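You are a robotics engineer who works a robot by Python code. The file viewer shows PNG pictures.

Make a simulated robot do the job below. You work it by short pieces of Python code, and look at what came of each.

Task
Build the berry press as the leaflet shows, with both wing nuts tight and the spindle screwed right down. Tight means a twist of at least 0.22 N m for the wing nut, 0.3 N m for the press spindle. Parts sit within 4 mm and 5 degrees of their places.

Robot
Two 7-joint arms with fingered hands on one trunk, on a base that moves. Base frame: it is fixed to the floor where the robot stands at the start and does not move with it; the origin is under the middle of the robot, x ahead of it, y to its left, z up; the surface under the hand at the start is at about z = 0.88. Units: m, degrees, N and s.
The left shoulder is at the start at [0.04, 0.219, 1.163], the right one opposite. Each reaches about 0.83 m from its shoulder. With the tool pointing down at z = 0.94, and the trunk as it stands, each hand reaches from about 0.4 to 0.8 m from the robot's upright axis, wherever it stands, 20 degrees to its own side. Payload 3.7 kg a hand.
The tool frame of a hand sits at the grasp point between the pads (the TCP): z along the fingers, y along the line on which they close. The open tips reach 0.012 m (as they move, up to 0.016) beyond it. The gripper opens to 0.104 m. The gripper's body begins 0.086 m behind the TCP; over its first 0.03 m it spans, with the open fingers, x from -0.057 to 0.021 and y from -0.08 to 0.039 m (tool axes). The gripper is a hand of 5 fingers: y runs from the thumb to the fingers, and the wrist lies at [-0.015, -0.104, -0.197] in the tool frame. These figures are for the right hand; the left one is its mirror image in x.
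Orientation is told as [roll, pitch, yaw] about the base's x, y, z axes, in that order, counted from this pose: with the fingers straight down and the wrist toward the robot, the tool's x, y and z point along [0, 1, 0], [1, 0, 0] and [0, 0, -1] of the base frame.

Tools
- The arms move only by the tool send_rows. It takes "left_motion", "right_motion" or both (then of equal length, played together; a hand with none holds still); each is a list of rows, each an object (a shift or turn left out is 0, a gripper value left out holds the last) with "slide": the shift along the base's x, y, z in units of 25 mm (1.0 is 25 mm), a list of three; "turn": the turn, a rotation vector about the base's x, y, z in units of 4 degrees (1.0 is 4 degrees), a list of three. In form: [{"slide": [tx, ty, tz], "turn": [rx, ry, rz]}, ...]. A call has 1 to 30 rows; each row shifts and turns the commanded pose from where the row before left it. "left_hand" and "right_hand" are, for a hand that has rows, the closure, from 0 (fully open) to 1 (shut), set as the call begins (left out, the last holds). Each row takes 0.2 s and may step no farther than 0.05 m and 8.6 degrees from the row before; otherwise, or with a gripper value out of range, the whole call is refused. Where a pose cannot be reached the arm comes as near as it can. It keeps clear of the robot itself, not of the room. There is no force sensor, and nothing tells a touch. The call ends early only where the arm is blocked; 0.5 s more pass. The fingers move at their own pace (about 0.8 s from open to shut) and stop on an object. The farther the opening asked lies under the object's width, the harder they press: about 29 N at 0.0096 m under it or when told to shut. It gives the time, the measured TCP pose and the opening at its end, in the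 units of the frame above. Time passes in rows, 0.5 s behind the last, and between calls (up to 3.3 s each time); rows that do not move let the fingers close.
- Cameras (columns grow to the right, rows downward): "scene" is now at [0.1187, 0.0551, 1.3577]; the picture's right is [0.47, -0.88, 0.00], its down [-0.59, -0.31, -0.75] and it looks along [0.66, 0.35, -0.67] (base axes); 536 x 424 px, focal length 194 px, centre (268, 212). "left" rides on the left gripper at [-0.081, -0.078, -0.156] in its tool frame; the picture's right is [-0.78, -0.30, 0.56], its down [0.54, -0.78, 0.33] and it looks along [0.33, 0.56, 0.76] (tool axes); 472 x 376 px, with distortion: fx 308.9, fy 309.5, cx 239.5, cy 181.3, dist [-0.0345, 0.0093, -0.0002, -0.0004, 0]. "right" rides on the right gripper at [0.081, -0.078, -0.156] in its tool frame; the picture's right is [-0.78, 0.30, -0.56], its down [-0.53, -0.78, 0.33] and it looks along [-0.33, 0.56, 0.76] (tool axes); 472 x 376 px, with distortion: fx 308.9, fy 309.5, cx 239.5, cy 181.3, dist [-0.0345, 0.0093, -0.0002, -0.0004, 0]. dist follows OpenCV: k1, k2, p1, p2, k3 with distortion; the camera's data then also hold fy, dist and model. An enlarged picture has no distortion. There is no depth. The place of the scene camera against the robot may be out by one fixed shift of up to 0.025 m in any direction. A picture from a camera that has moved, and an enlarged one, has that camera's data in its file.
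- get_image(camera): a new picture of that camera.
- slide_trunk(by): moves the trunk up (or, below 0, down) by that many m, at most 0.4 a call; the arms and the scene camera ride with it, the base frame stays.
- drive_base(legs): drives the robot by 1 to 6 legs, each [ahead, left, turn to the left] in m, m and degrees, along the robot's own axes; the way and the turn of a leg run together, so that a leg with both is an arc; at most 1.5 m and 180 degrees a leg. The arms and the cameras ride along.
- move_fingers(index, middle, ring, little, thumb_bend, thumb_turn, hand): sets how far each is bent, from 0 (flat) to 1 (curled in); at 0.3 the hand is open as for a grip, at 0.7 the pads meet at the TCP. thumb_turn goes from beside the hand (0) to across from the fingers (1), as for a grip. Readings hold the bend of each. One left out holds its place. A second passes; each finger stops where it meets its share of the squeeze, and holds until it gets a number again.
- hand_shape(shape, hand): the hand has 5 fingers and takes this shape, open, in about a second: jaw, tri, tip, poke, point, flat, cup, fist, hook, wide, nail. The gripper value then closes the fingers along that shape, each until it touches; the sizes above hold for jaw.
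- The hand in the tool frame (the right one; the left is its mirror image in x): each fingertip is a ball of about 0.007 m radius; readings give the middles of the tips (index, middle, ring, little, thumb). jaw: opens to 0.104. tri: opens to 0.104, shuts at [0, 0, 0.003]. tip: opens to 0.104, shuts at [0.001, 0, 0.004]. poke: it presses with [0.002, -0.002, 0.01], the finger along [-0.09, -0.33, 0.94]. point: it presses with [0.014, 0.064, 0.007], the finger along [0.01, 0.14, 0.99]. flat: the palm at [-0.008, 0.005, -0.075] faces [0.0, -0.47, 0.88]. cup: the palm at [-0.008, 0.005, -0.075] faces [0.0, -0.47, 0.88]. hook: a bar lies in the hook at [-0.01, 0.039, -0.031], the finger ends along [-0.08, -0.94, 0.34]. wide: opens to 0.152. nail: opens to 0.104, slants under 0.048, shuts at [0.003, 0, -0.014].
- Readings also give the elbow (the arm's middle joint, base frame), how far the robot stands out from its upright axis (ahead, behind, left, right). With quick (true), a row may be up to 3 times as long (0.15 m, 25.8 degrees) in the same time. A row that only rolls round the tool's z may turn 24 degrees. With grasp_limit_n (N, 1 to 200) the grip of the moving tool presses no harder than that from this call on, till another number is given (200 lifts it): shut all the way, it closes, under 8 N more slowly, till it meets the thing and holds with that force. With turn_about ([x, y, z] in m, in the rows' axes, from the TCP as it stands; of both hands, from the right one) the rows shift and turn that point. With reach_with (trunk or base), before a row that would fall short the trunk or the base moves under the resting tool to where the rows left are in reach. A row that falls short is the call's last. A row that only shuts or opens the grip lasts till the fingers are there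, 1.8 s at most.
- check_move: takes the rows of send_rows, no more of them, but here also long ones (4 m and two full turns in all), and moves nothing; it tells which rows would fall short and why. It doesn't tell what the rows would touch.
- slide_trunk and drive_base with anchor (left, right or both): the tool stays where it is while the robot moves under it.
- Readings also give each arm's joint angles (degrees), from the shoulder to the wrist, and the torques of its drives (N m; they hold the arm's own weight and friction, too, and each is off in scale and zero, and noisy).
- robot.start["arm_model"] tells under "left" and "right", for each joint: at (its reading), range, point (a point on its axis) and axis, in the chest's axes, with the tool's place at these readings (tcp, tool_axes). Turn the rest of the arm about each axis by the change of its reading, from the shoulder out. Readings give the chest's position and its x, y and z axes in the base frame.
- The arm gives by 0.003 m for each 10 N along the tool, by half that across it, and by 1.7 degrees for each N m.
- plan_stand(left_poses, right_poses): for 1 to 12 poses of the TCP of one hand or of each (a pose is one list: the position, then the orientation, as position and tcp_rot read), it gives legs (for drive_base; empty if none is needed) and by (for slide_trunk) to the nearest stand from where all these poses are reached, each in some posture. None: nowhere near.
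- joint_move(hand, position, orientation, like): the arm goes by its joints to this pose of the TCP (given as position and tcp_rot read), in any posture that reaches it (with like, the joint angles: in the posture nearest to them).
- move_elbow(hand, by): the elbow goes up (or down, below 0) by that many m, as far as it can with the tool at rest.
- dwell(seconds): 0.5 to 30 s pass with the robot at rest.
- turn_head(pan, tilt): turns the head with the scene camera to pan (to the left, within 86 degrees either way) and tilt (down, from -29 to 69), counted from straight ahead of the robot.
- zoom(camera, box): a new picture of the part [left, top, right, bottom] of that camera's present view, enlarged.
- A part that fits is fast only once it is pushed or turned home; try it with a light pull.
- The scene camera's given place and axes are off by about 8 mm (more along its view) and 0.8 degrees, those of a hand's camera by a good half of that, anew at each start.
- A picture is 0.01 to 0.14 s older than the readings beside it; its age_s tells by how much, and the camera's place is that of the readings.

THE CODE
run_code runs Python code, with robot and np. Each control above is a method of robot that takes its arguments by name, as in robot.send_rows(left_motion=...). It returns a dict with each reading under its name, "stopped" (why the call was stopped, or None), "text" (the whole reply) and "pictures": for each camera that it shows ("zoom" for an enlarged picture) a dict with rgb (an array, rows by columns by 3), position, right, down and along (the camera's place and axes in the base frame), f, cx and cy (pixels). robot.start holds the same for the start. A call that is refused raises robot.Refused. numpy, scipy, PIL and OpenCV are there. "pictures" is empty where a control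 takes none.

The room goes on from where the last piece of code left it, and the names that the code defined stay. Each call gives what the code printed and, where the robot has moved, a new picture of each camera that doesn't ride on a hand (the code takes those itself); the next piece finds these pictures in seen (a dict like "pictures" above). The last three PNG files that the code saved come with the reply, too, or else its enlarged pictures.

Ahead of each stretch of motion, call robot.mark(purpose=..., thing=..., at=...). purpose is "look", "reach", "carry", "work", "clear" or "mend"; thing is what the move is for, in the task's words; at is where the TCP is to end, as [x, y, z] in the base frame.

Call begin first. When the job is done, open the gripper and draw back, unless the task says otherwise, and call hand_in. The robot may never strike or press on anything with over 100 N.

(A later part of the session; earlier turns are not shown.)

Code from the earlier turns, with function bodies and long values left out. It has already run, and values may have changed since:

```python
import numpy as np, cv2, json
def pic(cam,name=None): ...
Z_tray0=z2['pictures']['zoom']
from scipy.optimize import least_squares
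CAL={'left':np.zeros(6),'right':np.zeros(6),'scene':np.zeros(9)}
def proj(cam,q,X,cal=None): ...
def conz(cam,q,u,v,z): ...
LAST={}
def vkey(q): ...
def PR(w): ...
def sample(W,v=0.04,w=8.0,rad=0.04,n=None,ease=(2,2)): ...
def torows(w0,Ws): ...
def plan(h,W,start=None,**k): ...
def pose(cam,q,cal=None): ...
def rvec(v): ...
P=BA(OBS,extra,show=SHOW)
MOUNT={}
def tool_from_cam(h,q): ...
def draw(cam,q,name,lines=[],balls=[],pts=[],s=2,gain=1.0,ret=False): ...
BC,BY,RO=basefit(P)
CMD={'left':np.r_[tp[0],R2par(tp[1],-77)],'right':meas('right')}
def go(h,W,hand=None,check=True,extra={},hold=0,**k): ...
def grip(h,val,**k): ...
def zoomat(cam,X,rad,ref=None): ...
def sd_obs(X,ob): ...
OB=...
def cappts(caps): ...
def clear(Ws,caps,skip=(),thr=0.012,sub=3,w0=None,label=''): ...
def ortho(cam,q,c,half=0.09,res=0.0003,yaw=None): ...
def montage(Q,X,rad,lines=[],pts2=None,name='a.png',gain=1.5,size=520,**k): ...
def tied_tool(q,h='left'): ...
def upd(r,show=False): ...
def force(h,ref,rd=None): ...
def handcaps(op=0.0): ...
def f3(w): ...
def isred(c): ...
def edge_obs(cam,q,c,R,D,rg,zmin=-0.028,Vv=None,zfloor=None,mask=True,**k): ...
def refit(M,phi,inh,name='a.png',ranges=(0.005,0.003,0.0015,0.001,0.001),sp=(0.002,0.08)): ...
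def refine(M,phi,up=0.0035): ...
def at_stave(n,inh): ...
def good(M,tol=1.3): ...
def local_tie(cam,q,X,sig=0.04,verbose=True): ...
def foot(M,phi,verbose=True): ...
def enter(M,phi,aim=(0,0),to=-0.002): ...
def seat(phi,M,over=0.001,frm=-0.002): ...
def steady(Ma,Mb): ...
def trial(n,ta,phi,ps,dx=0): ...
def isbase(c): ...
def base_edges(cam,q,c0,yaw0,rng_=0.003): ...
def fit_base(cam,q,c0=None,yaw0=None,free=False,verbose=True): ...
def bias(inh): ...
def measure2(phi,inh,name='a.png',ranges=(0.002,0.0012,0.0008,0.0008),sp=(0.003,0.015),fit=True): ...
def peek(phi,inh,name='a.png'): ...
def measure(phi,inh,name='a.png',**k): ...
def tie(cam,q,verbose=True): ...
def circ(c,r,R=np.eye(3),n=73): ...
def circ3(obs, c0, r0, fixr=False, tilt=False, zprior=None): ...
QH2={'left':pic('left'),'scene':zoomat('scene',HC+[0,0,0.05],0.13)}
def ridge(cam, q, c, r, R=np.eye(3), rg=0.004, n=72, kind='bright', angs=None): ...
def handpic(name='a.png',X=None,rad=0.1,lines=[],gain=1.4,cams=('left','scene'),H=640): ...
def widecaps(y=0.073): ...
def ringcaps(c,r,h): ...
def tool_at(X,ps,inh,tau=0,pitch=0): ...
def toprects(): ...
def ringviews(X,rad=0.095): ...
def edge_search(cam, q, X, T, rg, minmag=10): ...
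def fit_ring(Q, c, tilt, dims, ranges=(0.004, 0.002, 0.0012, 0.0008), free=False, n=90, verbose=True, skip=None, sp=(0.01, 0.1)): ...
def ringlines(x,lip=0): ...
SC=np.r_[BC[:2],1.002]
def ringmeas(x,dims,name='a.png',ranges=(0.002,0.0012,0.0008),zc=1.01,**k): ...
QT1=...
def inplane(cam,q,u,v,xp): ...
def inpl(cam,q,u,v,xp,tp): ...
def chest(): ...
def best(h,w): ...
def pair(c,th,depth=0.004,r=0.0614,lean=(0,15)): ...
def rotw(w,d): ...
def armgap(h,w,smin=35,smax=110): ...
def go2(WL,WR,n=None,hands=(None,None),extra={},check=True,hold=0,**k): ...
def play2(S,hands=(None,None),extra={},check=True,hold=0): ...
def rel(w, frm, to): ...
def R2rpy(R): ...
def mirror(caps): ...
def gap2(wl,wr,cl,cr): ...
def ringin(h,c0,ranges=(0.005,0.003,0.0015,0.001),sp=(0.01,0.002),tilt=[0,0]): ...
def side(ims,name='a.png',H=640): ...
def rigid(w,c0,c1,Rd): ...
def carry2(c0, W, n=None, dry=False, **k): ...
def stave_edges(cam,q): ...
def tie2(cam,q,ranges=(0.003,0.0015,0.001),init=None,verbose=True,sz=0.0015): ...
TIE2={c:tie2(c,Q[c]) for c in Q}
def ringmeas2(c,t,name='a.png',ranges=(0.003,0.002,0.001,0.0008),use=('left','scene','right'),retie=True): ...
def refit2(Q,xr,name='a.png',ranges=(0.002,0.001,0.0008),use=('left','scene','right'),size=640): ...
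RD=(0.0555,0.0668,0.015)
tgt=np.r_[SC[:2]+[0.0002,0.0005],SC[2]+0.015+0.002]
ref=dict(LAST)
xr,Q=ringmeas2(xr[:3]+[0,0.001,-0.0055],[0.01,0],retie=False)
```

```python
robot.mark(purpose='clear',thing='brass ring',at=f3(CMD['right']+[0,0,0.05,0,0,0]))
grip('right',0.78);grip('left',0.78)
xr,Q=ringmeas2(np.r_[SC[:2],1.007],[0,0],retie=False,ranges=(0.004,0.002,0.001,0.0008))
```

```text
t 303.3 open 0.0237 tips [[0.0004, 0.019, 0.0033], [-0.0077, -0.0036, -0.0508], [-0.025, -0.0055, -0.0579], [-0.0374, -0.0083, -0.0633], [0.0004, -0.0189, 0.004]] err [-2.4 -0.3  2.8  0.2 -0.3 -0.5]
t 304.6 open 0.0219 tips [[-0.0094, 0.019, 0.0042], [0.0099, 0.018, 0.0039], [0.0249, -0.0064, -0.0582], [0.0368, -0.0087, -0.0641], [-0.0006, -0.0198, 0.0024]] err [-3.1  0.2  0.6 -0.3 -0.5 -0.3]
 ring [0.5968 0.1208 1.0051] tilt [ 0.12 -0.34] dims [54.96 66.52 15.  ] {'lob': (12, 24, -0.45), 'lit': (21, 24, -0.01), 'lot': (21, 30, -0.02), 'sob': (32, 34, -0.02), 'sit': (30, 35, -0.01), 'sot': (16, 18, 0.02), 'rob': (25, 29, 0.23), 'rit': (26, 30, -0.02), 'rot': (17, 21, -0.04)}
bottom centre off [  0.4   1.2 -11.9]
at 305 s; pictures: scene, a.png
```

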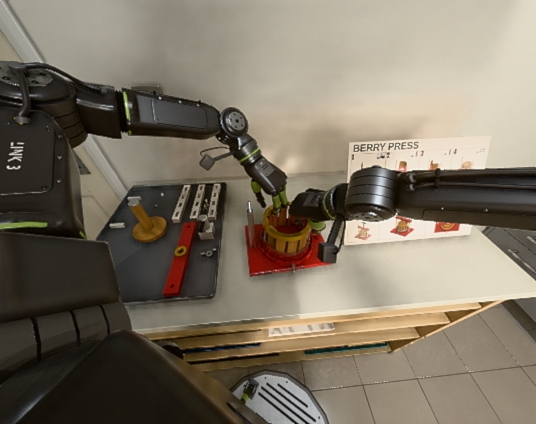

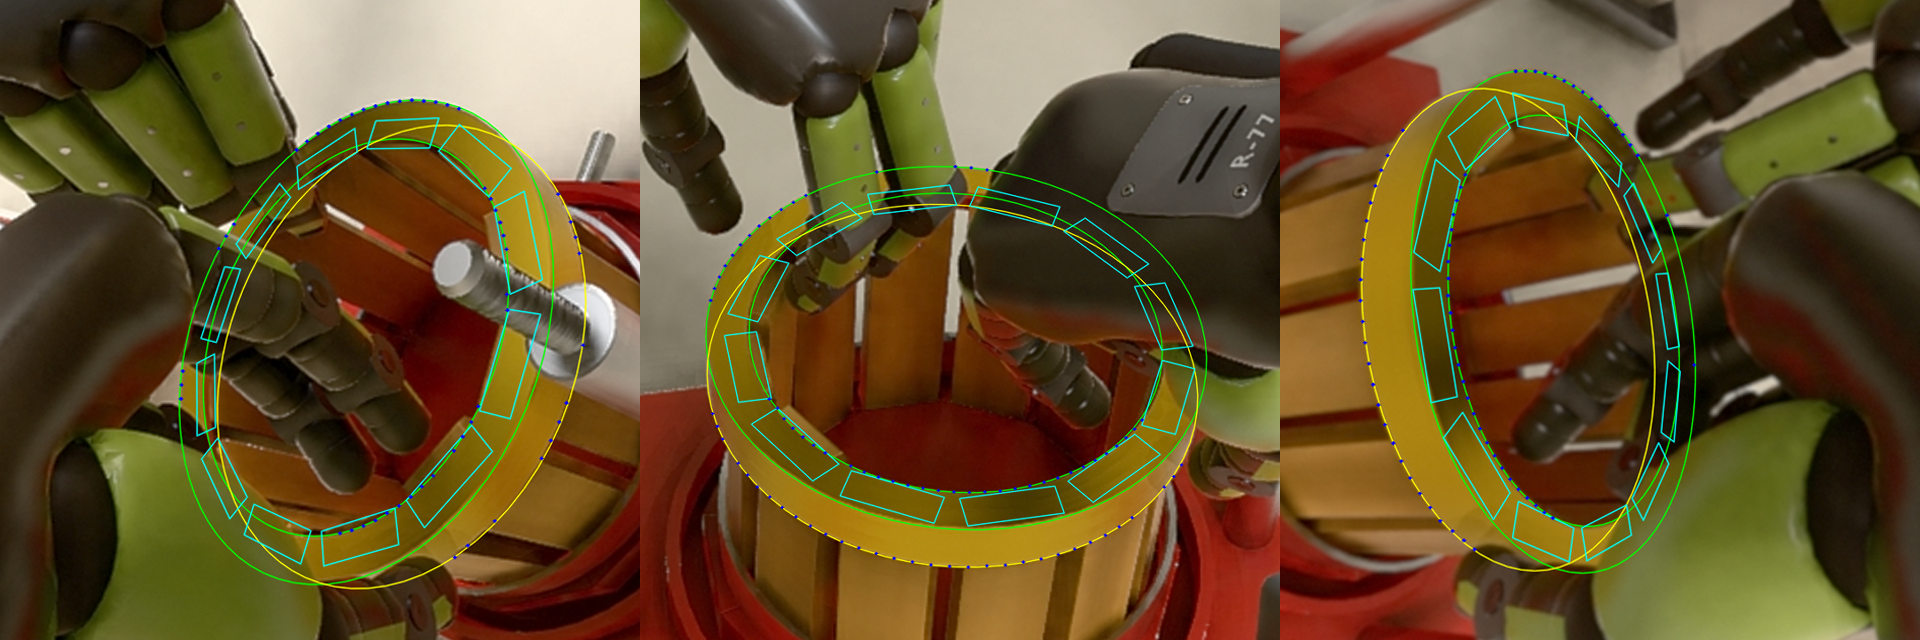

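```python
OB['ring']=('cyl',np.r_[BC[:2],1.005],0.067,0.99,1.005)
rng=np.random.default_rng(0);cm,cR=MOUNT['right']
TG=np.array([P['shL']+[0,0,0.05],P['shR']+[0,0,0.05],P['shR']-[0,0,0.01],np.r_[BC[:2],1.15],np.r_[BC[:2],1.0],np.r_[BC[:2],1.07]])
Xc,rc,_=cappts(mirror(handcaps(0.012))[:-2]);Xa,ra,_=cappts(mirror(handcaps(0.012)));res=[]
for it in range(40000):
    w=np.r_[rng.uniform(0.38,0.56),rng.uniform(-0.25,-0.05),rng.uniform(1.0,1.2),rng.uniform(10,100),rng.uniform(-20,40),rng.uniform(-5,40)]
    p,R=PR(w);pc=p+R@cm;Rc=R@cR;d=(TG-pc)@Rc
    if (np.abs(d[:,0]/d[:,2])>0.66).any() or (np.abs(d[:,1]/d[:,2])>0.5).any(): continue
    Y=p+Xc@R.T-pc;u=(TG-pc)/np.linalg.norm(TG-pc,axis=1)[:,None];al=Y@u.T
    if (np.sqrt(np.maximum((Y**2).sum(1)[:,None]-al**2,0))-rc[:,None]).min()<0.012: continue
    Ya=p+Xa@R.T;dr=np.linalg.norm(Ya[:,:2]-P['shR'][:2],axis=1)-ra
    if (dr<np.where(Ya[:,2]>1.12,0.2,0.16)).any() or (sd_obs(Ya,OB['leaflet'])-ra).min()<0.06: continue
    v=pc-np.r_[BC[:2],1.07];az=np.degrees(np.arctan2(v[1],v[0]))%360;el=np.degrees(np.arctan2(v[2],np.hypot(*v[:2])))
    res.append((abs(az-250)*0.7+abs(el-20)+np.linalg.norm(v)*120+np.abs(w[3:]-CMD['right'][3:]).sum()*0.15,w,az,el,np.linalg.norm(v)))
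res.sort(key=lambda r:r[0]);print(len(res))
for r in res[:12]: print(np.round(r[1],3),'az %.0f el %.0f d %.2f'%r[2:],armgap('right',r[1],40))
q=zoomat('scene',np.r_[0.596,0.566,0.95],0.09);CAL[vkey(q)]=np.r_[TIE2['scene'],0,0,0];QP=q
draw('scene',q,'a.png',lines=[circ(np.r_[0.596,0.566,1.01],0.012),circ(np.r_[0.596,0.566,0.904],0.05)],gain=1.4);draw('scene',QT1['spl'],'b.png',gain=1.4)
```

```text
1450
[ 0.556 -0.205  1.167 82.213 26.216 16.806] az 247 el 20 d 0.49 (38, (0.247, 'leaflet', 103))
[ 0.553 -0.202  1.151 67.872  3.864 26.022] az 247 el 22 d 0.49 (37, (0.219, 'leaflet', 99))
[ 0.532 -0.183  1.176 65.266 20.07  31.372] az 240 el 20 d 0.48 (47, (0.265, 'leaflet', 43))
[ 0.538 -0.206  1.121 80.437 13.472 18.645] az 247 el 18 d 0.49 (36, (0.212, 'leaflet', 43))
[ 0.545 -0.203  1.156 62.354 11.217 32.215] az 243 el 19 d 0.48 (45, (0.241, 'leaflet', 94))
[ 0.556 -0.217  1.183 79.013 25.09  25.43 ] az 248 el 20 d 0.51 (35, (0.248, 'leaflet', 44))
[ 0.54  -0.205  1.173 75.957 16.941 25.798] az 246 el 21 d 0.51 (36, (0.246, 'leaflet', 99))
[ 0.552 -0.203  1.156 76.738  8.215 32.026] az 249 el 19 d 0.50 (31, (0.202, 'leaflet', 44))
[ 0.556 -0.207  1.152 62.362 -8.346 33.941] az 248 el 21 d 0.49 (37, (0.204, 'leaflet', 90))
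[  0.558  -0.211   1.132  56.656 -16.066  29.099] az 249 el 21 d 0.48 (38, (0.196, 'leaflet', 40))
[ 0.518 -0.182  1.154 63.013 10.965 26.805] az 239 el 21 d 0.48 (47, (0.263, 'leaflet', 103))
[ 0.54  -0.189  1.189 84.28  26.969 28.52 ] az 247 el 20 d 0.51 (32, (0.243, 'leaflet', 43))
at 305 s; pictures: a.png, b.png
```

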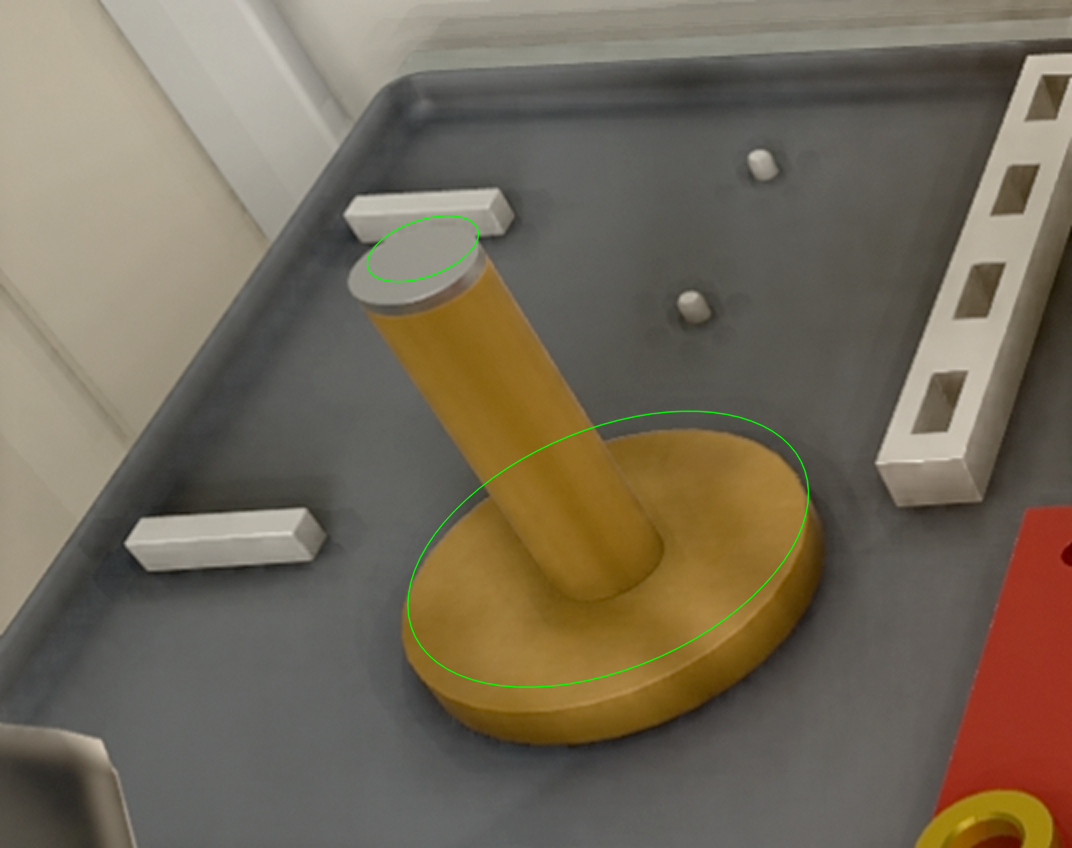

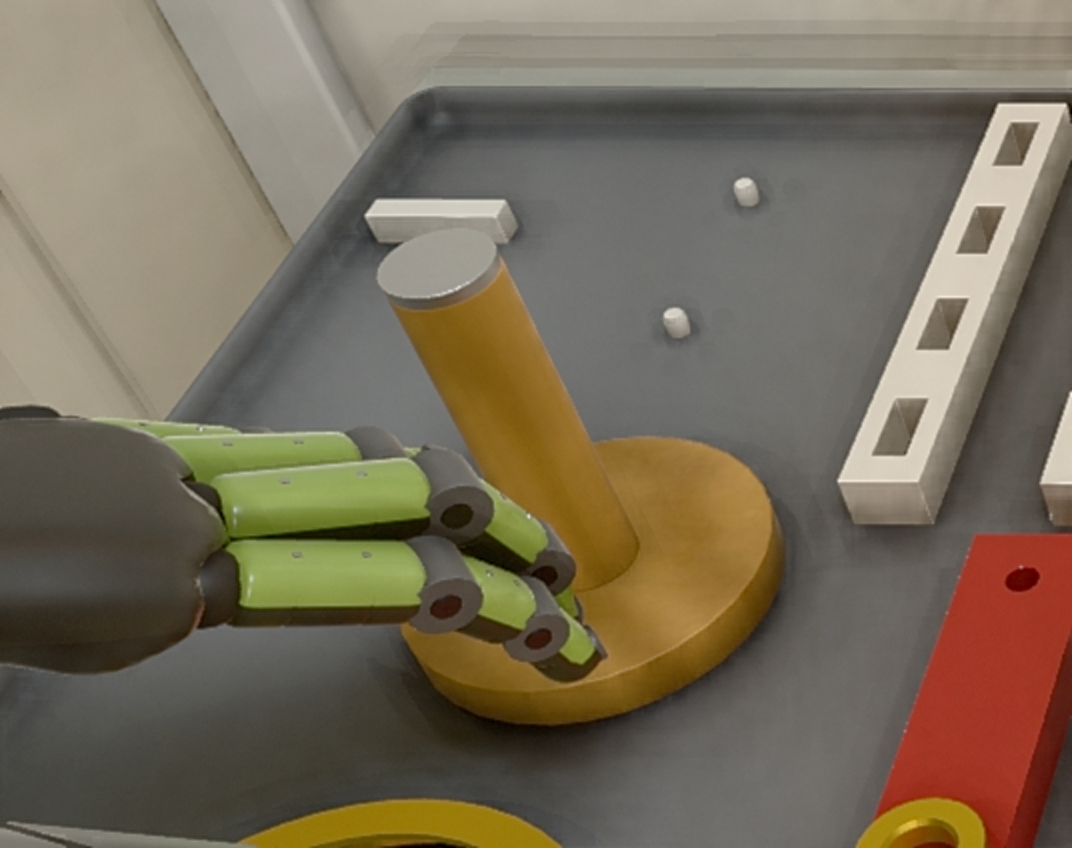

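```python
def cdist(cam,q,c,r,uv,R=np.eye(3)):
    C=proj(cam,q,circ(c,r,R,721));uv=np.array(uv,float);j=np.clip(np.linalg.norm(C[None]-uv[:,None],axis=2).argmin(1),1,719)
    t=C[j+1]-C[j-1];t/=np.linalg.norm(t,axis=1)[:,None];e=uv-C[j];return e[:,0]*t[:,1]-e[:,1]*t[:,0]
cap=np.array([(348,283),(365,255),(410,232),(455,226),(480,245),(470,275),(430,298),(385,305)])/2
dt=np.array([(402,625),(430,548),(640,432),(700,430),(770,452),(808,500),(800,560),(750,630),(660,690),(540,713),(450,690)])/2
db=np.array([(823,550),(800,612),(720,685),(620,737),(550,745),(470,725)])/2
ZF=0.887
s=least_squares(lambda x:np.r_[cdist('scene',QP,[x[0],x[1],x[2]],x[3],cap),cdist('scene',QP,[x[0],x[1],x[4]],x[5],dt),cdist('scene',QP,[x[0],x[1],ZF],x[5],db)],[0.596,0.566,1.01,0.013,0.9,0.05],x_scale=1e-3)
print(np.round(s.x,4),np.std(s.fun));PLX=s.x
print('old view',conz('scene',Z_tray0,497/2,196/2,PLX[2]),conz('scene',QT1['spl'],437/2,265/2,PLX[2]))
```

```text
[0.5921 0.5664 1.0079 0.0144 0.899  0.051 ] 1.5788666928188466
old view [0.5916 0.5659 1.0079] [0.5911 0.567  1.0079]
at 305 s; pictures: none, as the robot has not moved
```

```python
PLC=np.array([0.5918,0.5663,1.008]);OB['plunger']=('cyl',PLC,0.0145,0.885,1.008)
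PARK=np.r_[0.545,-0.195,1.17,66,18,28];wl0=CMD['left'].copy();wr0=CMD['right'].copy()
wp=np.r_[PLC[:2],PLC[2]-0.015+0.003,-80,0,0];hov=wp+[0,0,0.04,0,0,0]
WL=[wl0+[0,0,0.095,0,0,0],np.r_[0.62,0.36,1.13,-98,0,0],wp+[0,0,0.10,0,0,0],hov]
WR=[wr0+[0,0,0.10,0,0,0],np.r_[0.545,-0.06,1.16,65,19,14],PARK]
SL=sample([wl0]+WL,v=0.042,rad=[0.03,0.1,0.04],ease=(2,3));n=len(SL);SR=sample([wr0]+WR,v=0.042,rad=[0.03,0.1],ease=(2,3),n=n-3);SR=np.vstack([SR]+[SR[-1:]]*3);print(n)
sk=[k for k in OB if k[0]=='S']+['ring']
o1=clear(SL,handcaps(0.02),w0=wl0,thr=0.03,skip=sk);o2=clear(SR,mirror(handcaps(0.012)),w0=wr0,thr=0.04,skip=sk)
print(min(gap2(a,b,handcaps(0.02),mirror(handcaps(0.012))) for a,b in zip(SL[:8],SR[:8])),armgap('left',wp))
if min(v[0] for v in list(o1.values())+list(o2.values())+[(99,)])>8:
    robot.mark(purpose='reach',thing='press plate',at=f3(wp))
    play2({'left':SL,'right':SR},hands=(0.72,None))
    ql=zoomat('left',PLC-[0,0,0.03],0.07);tp=tool_from_cam('left',ql)
    draw('left',ql,'a.png',lines=[circ(PLC,0.0142),circ(np.r_[PLC[:2],0.899],0.051)],gain=1.3);draw('right',pic('right'),'b.png',gain=1.2,lines=[circ(np.r_[BC[:2],1.005],0.067)])
```

```text
16
 near (mm,row,part): {'plunger': (20.1, 16.0, 2.0)}
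 near (mm,row,part): {}
0.0347 (28, (0.129, 'plunger', 46))
left 16 rows t 308.7 err [-2.5 -0.5 -0.2 -0.4 -0.5 -0.2] open 0.0273 q [-26.1, 74.6, 56.4, 69.8, 104.5, -109.0, -80.2] el [0.3188, 0.5869, 1.1385]
right 16 rows t 308.7 err [-1.7  0.   2.   0.  -0.2 -0.2] open 0.0232 q [91.0, 51.5, -73.9, 89.4, 136.5, -57.3, -68.5] el [0.1674, -0.416, 1.2117]
at 309 s; pictures: scene, a.png, b.png
```

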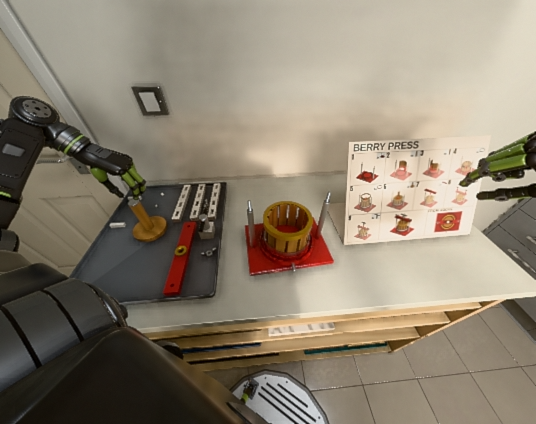

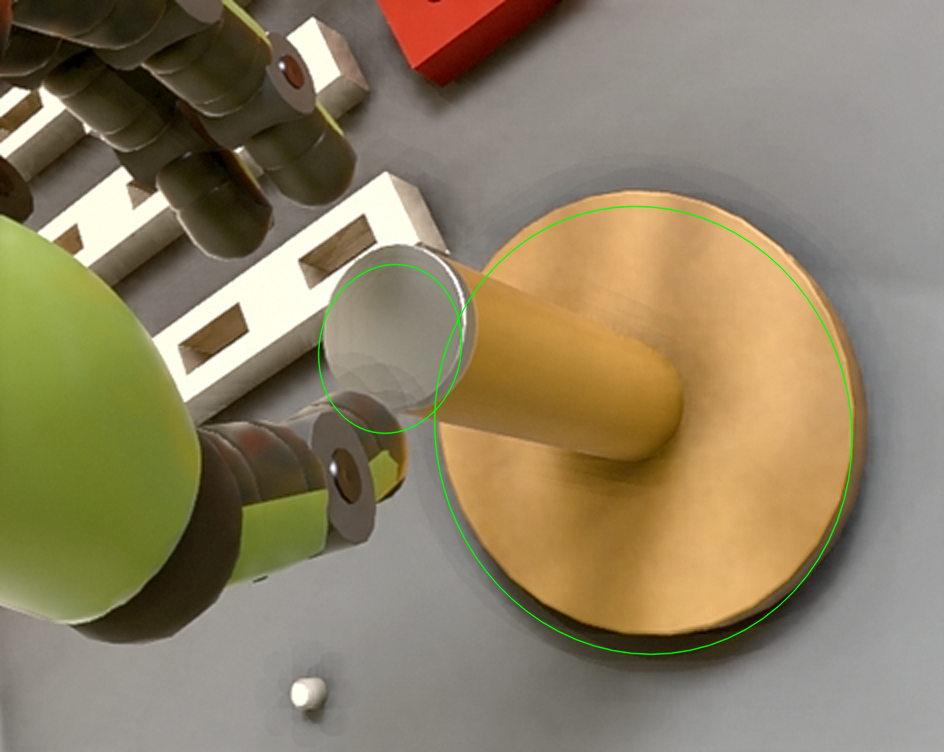

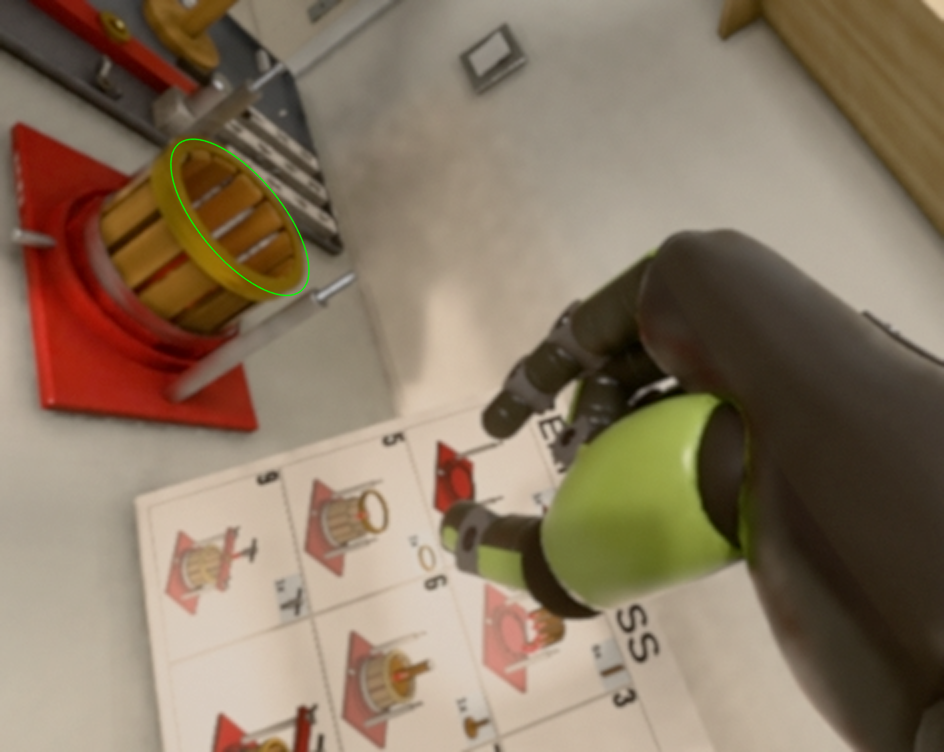

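```python
capl=np.array([(323,340),(340,280),(400,243),(445,262),(466,320),(455,375),(430,402)])/2
dtl=np.array([(485,272),(550,212),(640,190),(740,218),(820,300),(855,410),(835,515),(760,603),(660,634),(560,612),(480,540),(440,430)])/2
s=least_squares(lambda x:np.r_[cdist('left',ql,[x[0],x[1],x[2]],x[3],capl),cdist('left',ql,[x[0],x[1],x[2]-0.109],x[4],dtl),(x[2]-1.008)*500],[0.592,0.562,1.008,0.014,0.051],x_scale=1e-3);print(np.round(s.x,4),np.std(s.fun))
e=s.x[:3]-tp[0];print('top from tool',e)
wp=CMD['left']+np.r_[e[:2],e[2]-0.012,0,0,0]+np.r_[PR(CMD['left'])[1]@[0,0.001,0],0,0,0]
Ws=[wp+[0,0,dz,0,0,0] for dz in (0.037,0.030,0.018,0.007,0.002,0)]
upd(robot.send_rows(left_motion=torows(CMD['left'],Ws),left_hand=0.55));CMD['left']=wp.copy()
ql=zoomat('left',PLC-[0,0,0.03],0.07);tp=tool_from_cam('left',ql);PC=s.x[:3].copy();e=tp[1].T@(PC-tp[0]);print('top in tool',np.round(e,4));REF=dict(LAST)
if abs(e[0])<0.003 and abs(e[1])<0.004: grip('left',1.0,grasp_limit_n=8)
ql=zoomat('left',PLC-[0,0,0.04],0.075);tp=tool_from_cam('left',ql);TT=np.array(LAST['left_fingertips'])@tp[1].T+tp[0]
draw('left',ql,'a.png',lines=[circ(PC,s.x[3]),circ(PC-[0,0,0.109],s.x[4])],gain=1.3,balls=[(t,0.007) for t in TT[[0,1,4]]]);PLD=s.x[3:].copy()
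```

```text
[0.5901 0.5629 1.0076 0.0144 0.0509] 0.7252262473236135
top from tool [ 0.0004 -0.002  -0.0295]
top in tool [-0.0002 -0.0002 -0.0133]
t 312.3 open 0.0204 tips [[-0.0093, 0.017, 0.0047], [0.0096, 0.0173, 0.0041], [0.0249, -0.0072, -0.0615], [0.0361, -0.008, -0.0662], [-0.0006, -0.0194, 0.0035]] err [-2.7 -1.6 -0.9 -0.4 -0.4 -0.2]
at 312 s; pictures: scene, a.png
```

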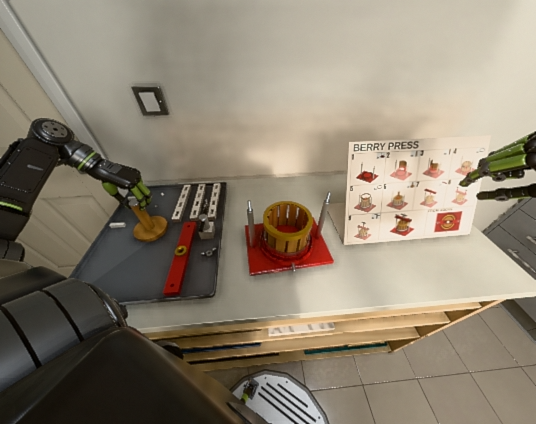

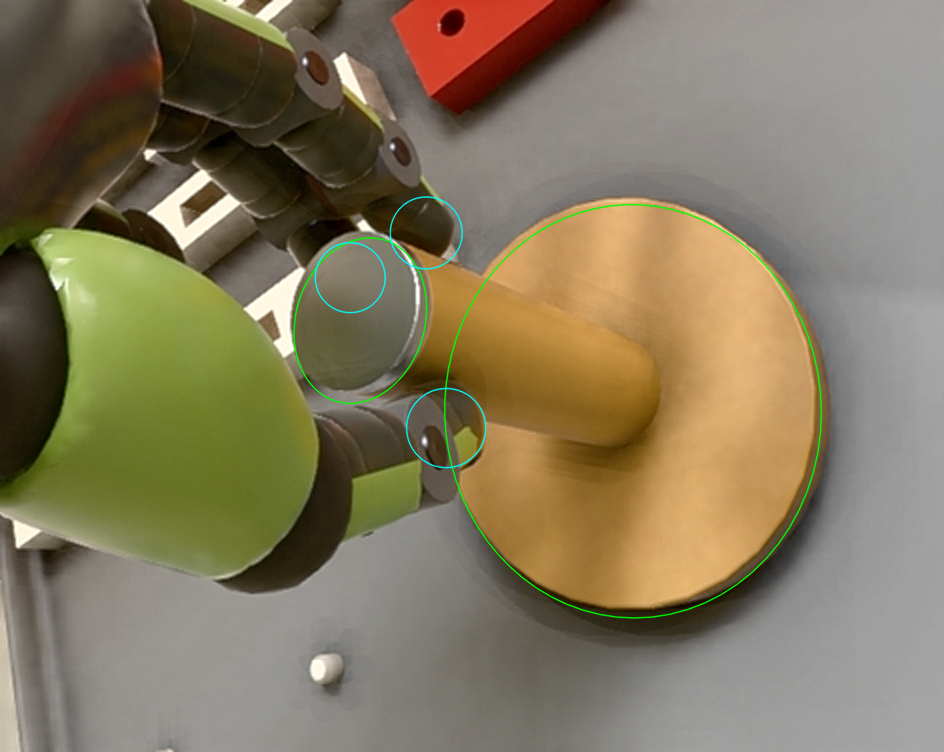

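```python
PIN=tp[1].T@(PC-tp[0]);print(PIN)
robot.mark(purpose='carry',thing='press plate',at=f3(np.r_[BC[:2],1.027]))
go('left',[CMD['left']+[0,0,0.025,0,0,0]],v=0.012,ease=(1,0),check=False)
def discfit(Q,c,t=[0,0],ranges=(0.005,0.003,0.0015,0.001),sp=(0.006,0.03)):
    return fit_ring(Q,c,t,(0.04,PLD[1],0.012),ranges=ranges,sp=sp,skip=lambda cam,kind,a:kind in('ib','it'))
ql=zoomat('left',PLC-[0,0,0.02],0.075);tp=tool_from_cam('left',ql)
xd,_=discfit({'left':ql},tp[0]+tp[1]@PIN-[0,0,0.109]);DIN=tp[1].T@(xd[:3]-tp[0]);print('disc in tool',np.round(DIN,4))
draw('left',ql,'b.png',lines=[circ(xd[:3],PLD[1]),circ(tp[0]+tp[1]@PIN,PLD[0])],gain=1.3)
if abs(DIN[2]-(PIN[2]+0.109))<0.006:
    w0=CMD['left'].copy();w1=tool_at(np.r_[BC[:2],1.005+0.012+0.012],-80,DIN)+[0.0015,0,0,0,0,0]
    W=[w0+[0.01,-0.01,0.11,0,0,0],np.r_[0.68,0.28,w1[2]+0.035,-80,0,0],np.r_[0.665,0.16,w1[2]+0.03,-80,0,0],w1+[0.005,0.002,0.022,0,0,0],w1]
    rows,Ws=plan('left',W,start=w0,rad=[0.06,0.08,0.04,0.012],v=0.034,ease=(2,4));print(len(rows))
    dc=ringcaps(DIN,0.05,0.012);o1=clear(Ws,dc,thr=0.03,skip=['plunger','table']+sk);o2=clear(Ws,handcaps(0.008),thr=0.03,skip=['plunger'])
    if min(v[0] for v in list(o1.values())+list(o2.values())+[(99,)])>8:
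        go('left',W,rad=[0.06,0.08,0.04,0.012],v=0.034,ease=(2,4));del OB['plunger']
        Q={k:zoomat(k,np.r_[BC[:2],1.04],0.11) for k in ('left','scene','right')};CAL[vkey(Q['scene'])]=np.r_[TIE2['scene'],0,0,0]
        tp=tool_from_cam('left',Q['left']);montage(Q,np.r_[BC[:2],1.04],0.1,lines=[circ(tp[0]+tp[1]@DIN,PLD[1]),(circ(np.r_[0.5968,0.1208,1.005],0.0668),(0,255,255))],size=640,gain=1.2)
```

```text
[ 0.0005 -0.0004 -0.013 ]
left 3 rows t 313.4 at [  0.5899   0.5626   1.019  -80.4017  -0.5     -0.2   ] err mm/deg [-2.5 -0.7 -0.5 -0.4 -0.5 -0.2] open 0.021 
   q [-25.1, 73.1, 54.2, 70.5, 103.7, -107.5, -81.0] el [0.319, 0.5834, 1.13] tq [3.85, 15.83, 5.23, 2.21, 1.01, 0.27, 0.0]
 ring [0.5915 0.561  0.9242] tilt [-0.91 -1.07] dims [40.   50.93 12.  ] {'lob': (22, 22, -0.01), 'lot': (34, 38, -0.01)}
disc in tool [-0.0005  0.0023  0.0959]
21
 near (mm,row,part): {'rackA': (21.2, 0.0, 9.0)}
 near (mm,row,part): {}
left 21 rows t 317.9 at [  0.5965   0.1209   1.1252 -80.4017  -0.5     -0.2   ] err mm/deg [-1.7 -1.1  0.3 -0.4 -0.5 -0.2] open 0.0212 
   q [-39.0, 124.4, 47.2, 108.0, 128.9, -49.8, -23.4] el [0.4381, 0.4755, 1.3434] tq [10.53, 6.16, 6.81, -2.92, 0.47, 0.7, 0.01]
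at 318 s; pictures: scene, b.png, a.png
```

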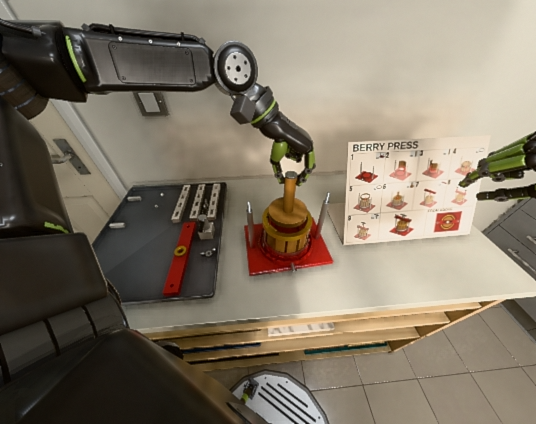

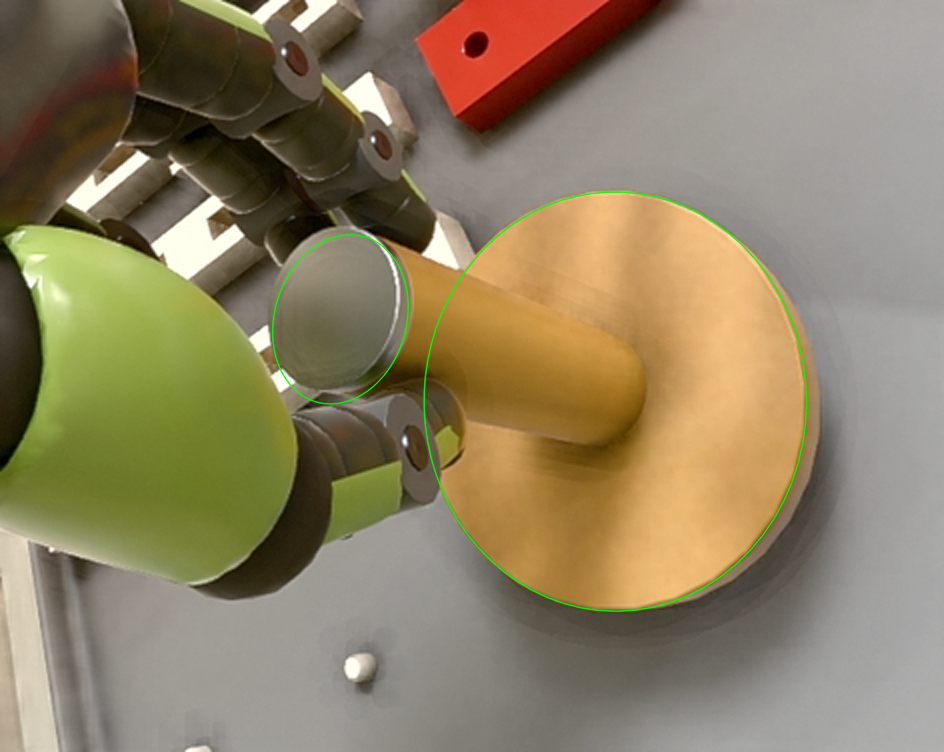

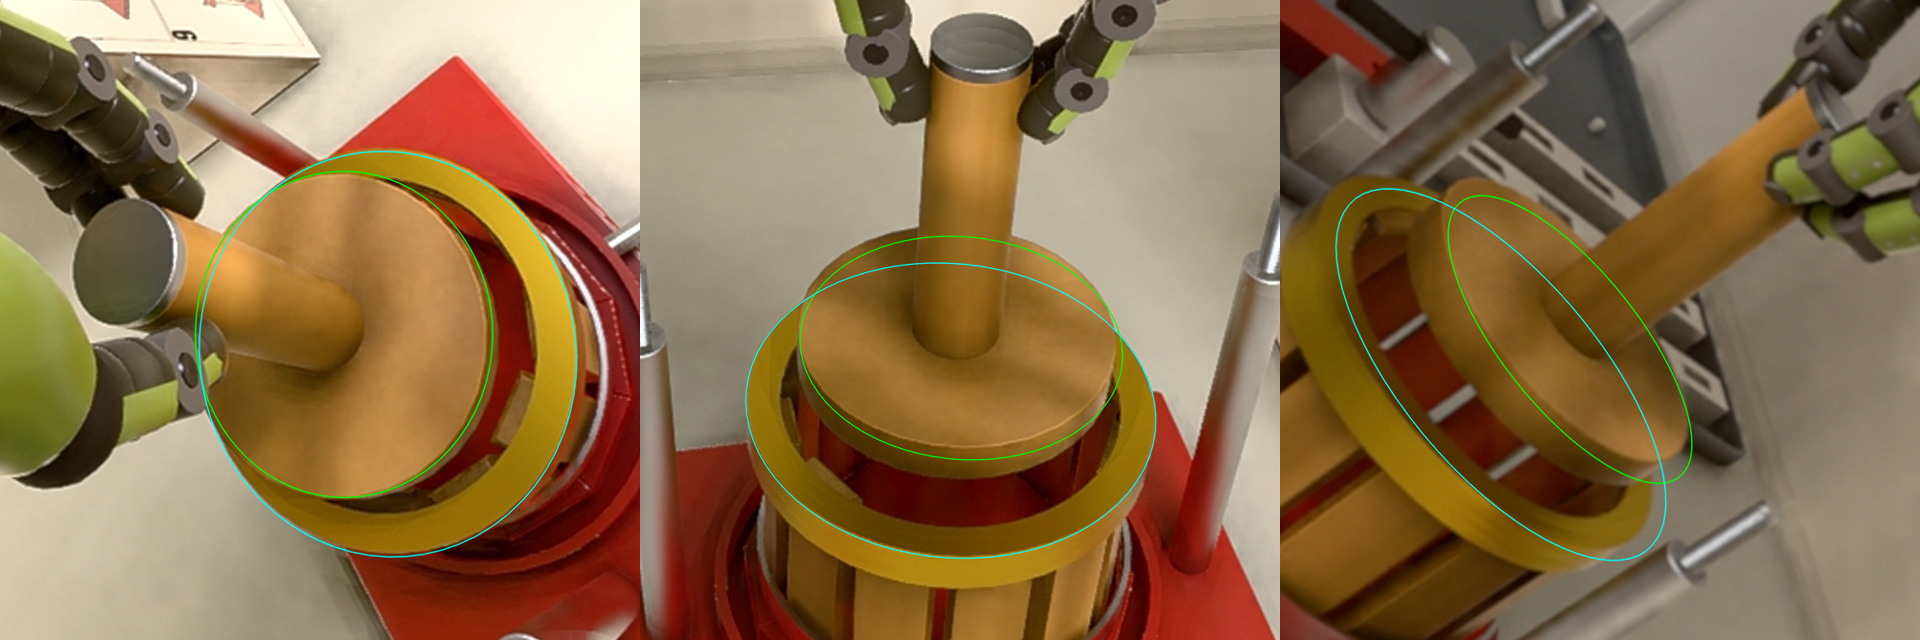

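```python
RB=np.array([0.5968,0.1208,1.005])
def tiering(cam,q,init=(0,0,0),ranges=(0.006,0.003,0.0015,0.001),sp=0.004):
    CAL[vkey(q)]=np.r_[init,0,0,0]
    x,_=fit_ring({cam:q},RB,[0,0],RD,ranges=ranges,sp=(sp,0.0005),skip=lambda cam,kind,a:kind=='ib')
    d=np.array(init)+RB-x[:3];CAL[vkey(q)]=np.r_[d,0,0,0];print(' tie',cam,np.round(d*1e3,1));return d
TIE2['left']=tiering('left',Q['left'],ranges=(0.002,0.001,0.001))
TIE2['scene']=tiering('scene',Q['scene'],TIE2['scene'],ranges=(0.0015,0.001))
q=Q['right'];pc,Rc=pose('right',q);ini=Rc@np.array([0.0045,0.003,0])
TIE2['right']=tiering('right',q,ini,ranges=(0.004,0.002,0.001))
xd,P2=discfit(Q,tp[0]+tp[1]@DIN+[0.002,0.001,0],ranges=(0.004,0.002,0.001,0.001))
print('off',np.round((xd[:3]-np.r_[BC[:2],1.005])*1e3,1))
montage(Q,np.r_[BC[:2],1.04],0.1,lines=[circ(xd[:3],PLD[1],rvec([xd[3],xd[4],0])),(circ(RB,0.0668),(0,255,255)),(circ(P['shL'],0.0075),(0,255,255)),(circ(P['shR'],0.0075),(0,255,255))],size=640,gain=1.2,pts2=P2)
```

```text
ring [0.5961 0.12   1.0053] tilt [-0.01 -0.  ] dims [55.5 66.8 15. ] {'lob': (9, 12, 0.0), 'lit': (13, 13, 0.05), 'lot': (32, 42, 0.01)}
 tie left [ 0.7  0.8 -0.3]
 ring [0.5976 0.1209 1.0044] tilt [-0.01  0.01] dims [55.49 66.8  15.  ] {'sob': (33, 35, 0.08), 'sit': (32, 35, -0.13), 'sot': (19, 23, -0.03)}
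 tie scene [-0.2 -0.8  0.6]
 ring [0.5956 0.1205 1.0056] tilt [0.01 0.01] dims [55.5 66.8 15. ] {'rob': (11, 36, 0.59), 'rit': (35, 36, -0.03), 'rot': (17, 20, -0.01)}
 tie right [ 4.8 -3.   1.8]
 ring [0.6    0.1204 1.0313] tilt [ 0.72 -1.75] dims [40.   50.93 12.  ] {'lob': (23, 23, 0.03), 'lot': (21, 35, -0.03), 'sob': (22, 36, -0.28), 'sot': (33, 36, -0.02), 'rob': (30, 37, -0.01), 'rot': (11, 31, 0.57)}
off [ 3.5  0.7 26.3]
at 318 s; pictures: a.png
```

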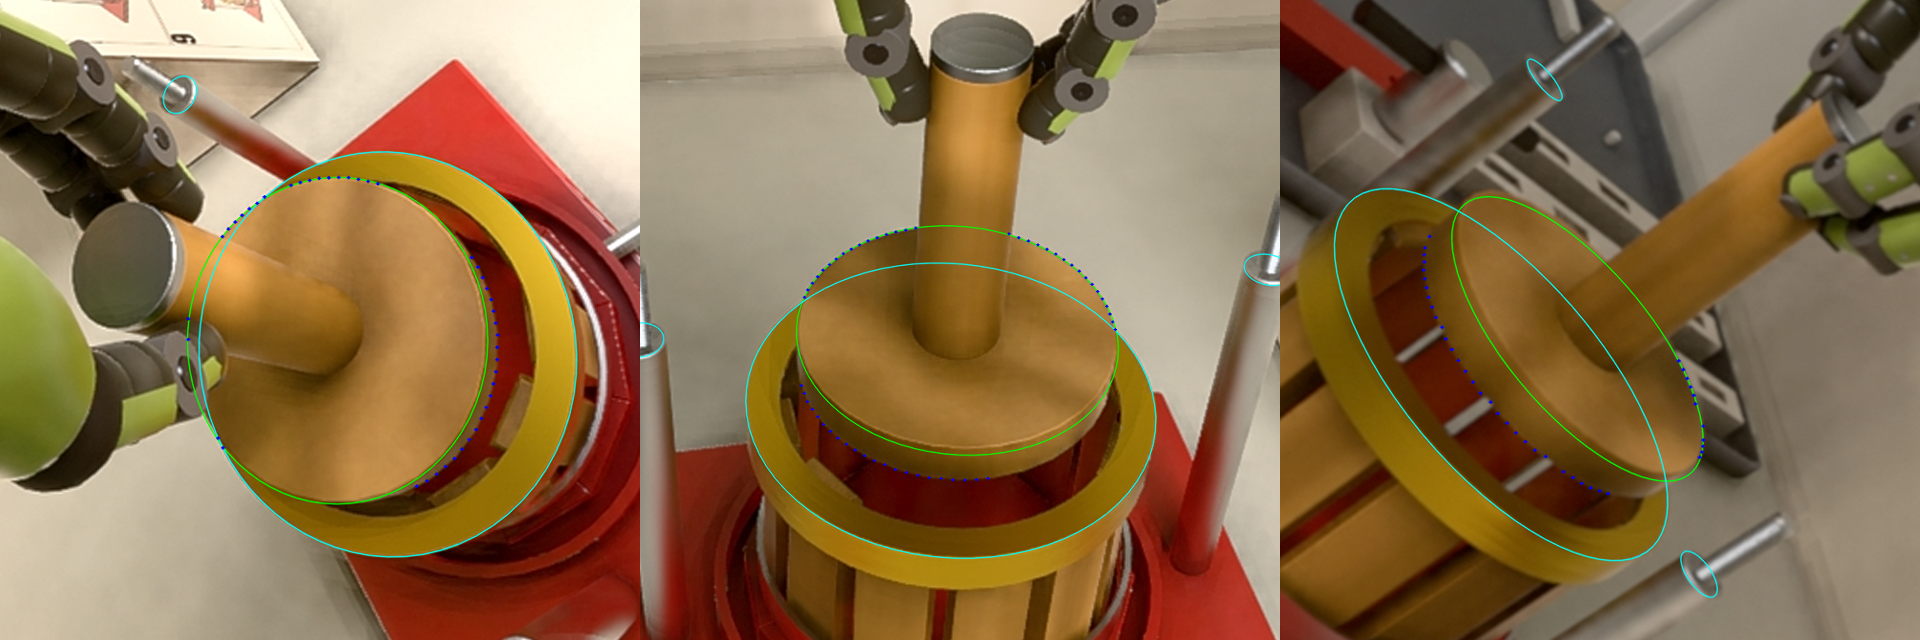

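```python
ims=[]
for k in Q:
    im=ortho(k,Q[k],np.r_[BC[:2],1.002],0.07,0.00022,yaw=0);im=np.clip((im/255)**(1/1.5)*255,0,255).astype(np.uint8).copy();n=im.shape[0]
    cv2.circle(im,(n//2,n//2),int(0.0509/0.00022),(0,255,0),1,cv2.LINE_AA);ims.append(im)
side(ims,'a.png',636)
q=QH2 and None
Qa=zoomat('scene',np.r_[BC[:2],1.0],0.07);CAL[vkey(Qa)]=np.r_[TIE2['scene'],0,0,0];draw('scene',Qa,'b.png',lines=toprects(),gain=1.3)
```

```text
at 318 s; pictures: a.png, b.png
```

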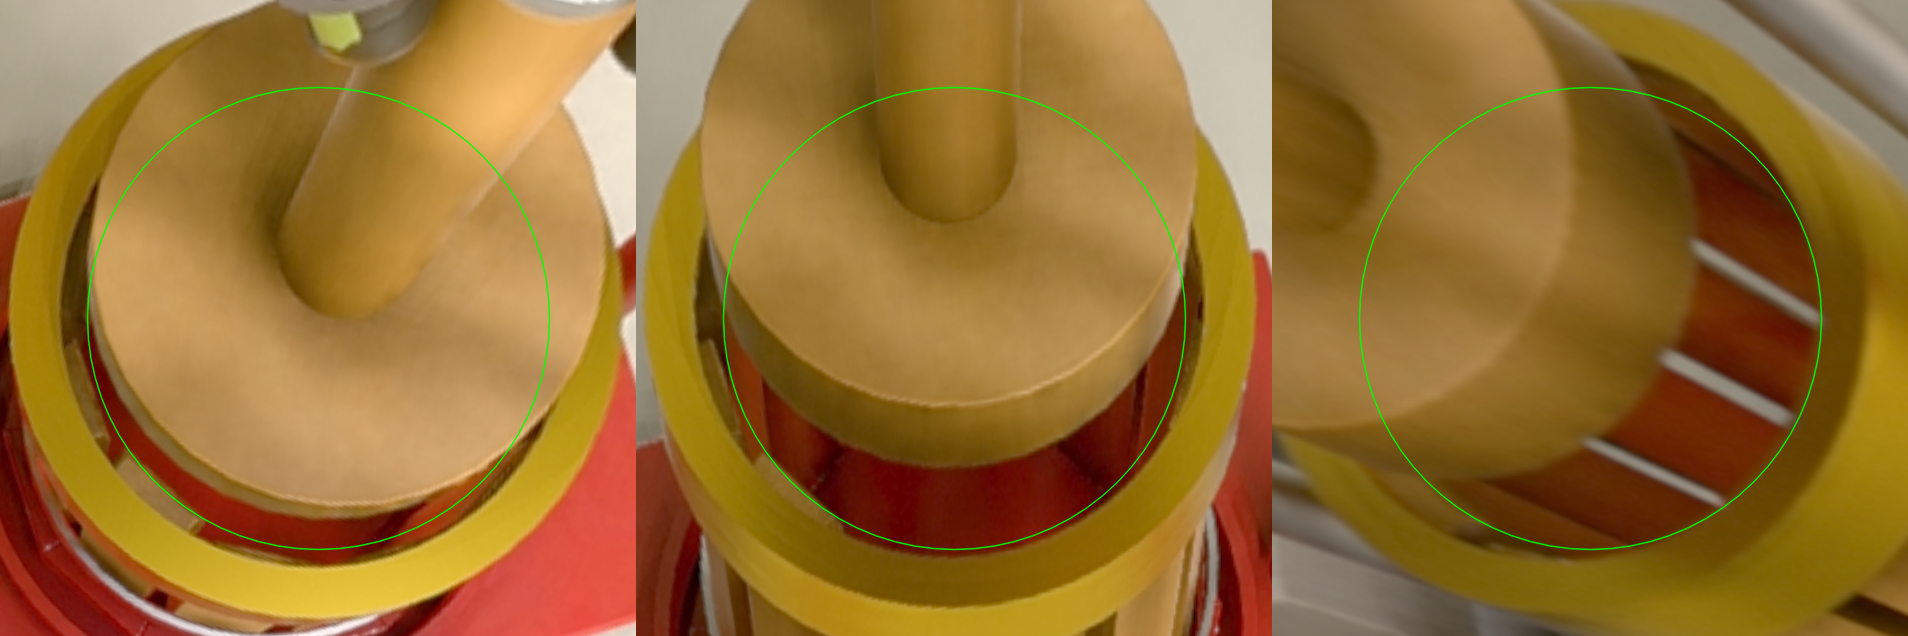

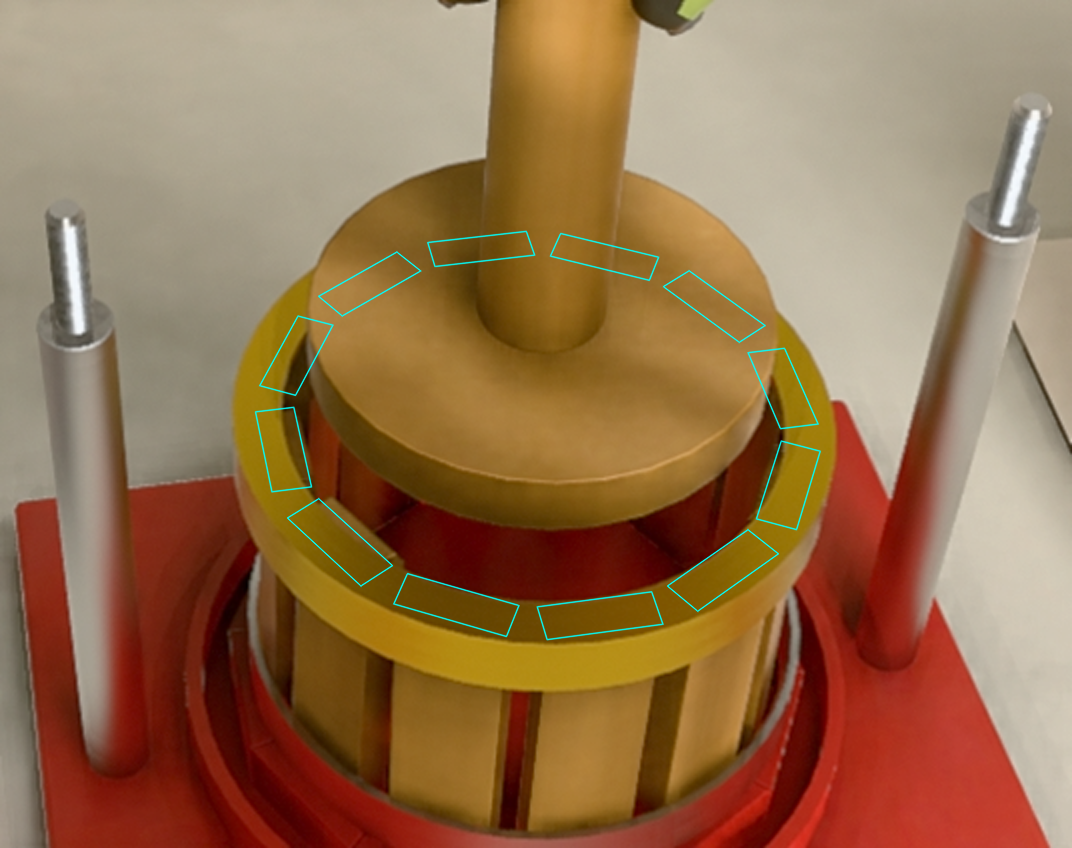

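```python
AIM=np.r_[BC[:2]+[0.0007,-0.0007],0]
d=np.r_[AIM[:2]-xd[:2],-0.012]
go('left',[CMD['left']+np.r_[d,0,0,0]],v=0.005,ease=(0,1),check=False)
def views(X,rad,retie=('left',)):
    Q={k:zoomat(k,X,rad) for k in ('left','scene','right')}
    for k in Q:
        if k in retie: TIE2[k]=tiering(k,Q[k],TIE2[k],ranges=(0.002,0.001,0.001))
        else: CAL[vkey(Q[k])]=np.r_[TIE2[k],0,0,0]
    return Q
Q=views(np.r_[BC[:2],1.03],0.1)
xd,P2=discfit(Q,xd[:3]+d,xd[3:5],ranges=(0.002,0.001,0.001));print('off',np.round((xd[:3]-AIM-[0,0,1.005])*1e3,1))
montage(Q,np.r_[BC[:2],1.02],0.08,lines=[circ(xd[:3],PLD[1],rvec([xd[3],xd[4],0])),(circ(RB,0.0668),(0,255,255))],size=640,gain=1.2,pts2=P2)
```

```text
left 3 rows t 319.0 at [  0.5933   0.1202   1.1123 -80.4021  -0.4     -0.3   ] err mm/deg [-2.1 -0.4 -0.6 -0.4 -0.4 -0.3] open 0.0212 
   q [-39.7, 124.2, 46.4, 109.4, 127.7, -47.9, -22.8] el [0.442, 0.4767, 1.3408] tq [11.36, 5.41, 6.35, -2.08, 0.28, 0.82, 0.04]
 ring [0.5966 0.1213 1.0033] tilt [-0.01 -0.  ] dims [55.5 66.8 15. ] {'lob': (14, 15, -0.13), 'lit': (15, 15, 0.02), 'lot': (37, 45, 0.01)}
 tie left [0.9 0.3 1.5]
 ring [0.5959 0.1184 1.0206] tilt [ 1.47 -1.78] dims [40.   50.74 12.  ] {'lob': (22, 22, -0.03), 'lot': (29, 37, -0.03), 'sob': (17, 36, -0.44), 'sot': (24, 35, -0.08), 'rob': (36, 38, 0.11), 'rot': (16, 35, 0.08)}
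off [-1.4 -0.5 15.6]
at 319 s; pictures: scene, a.png
```

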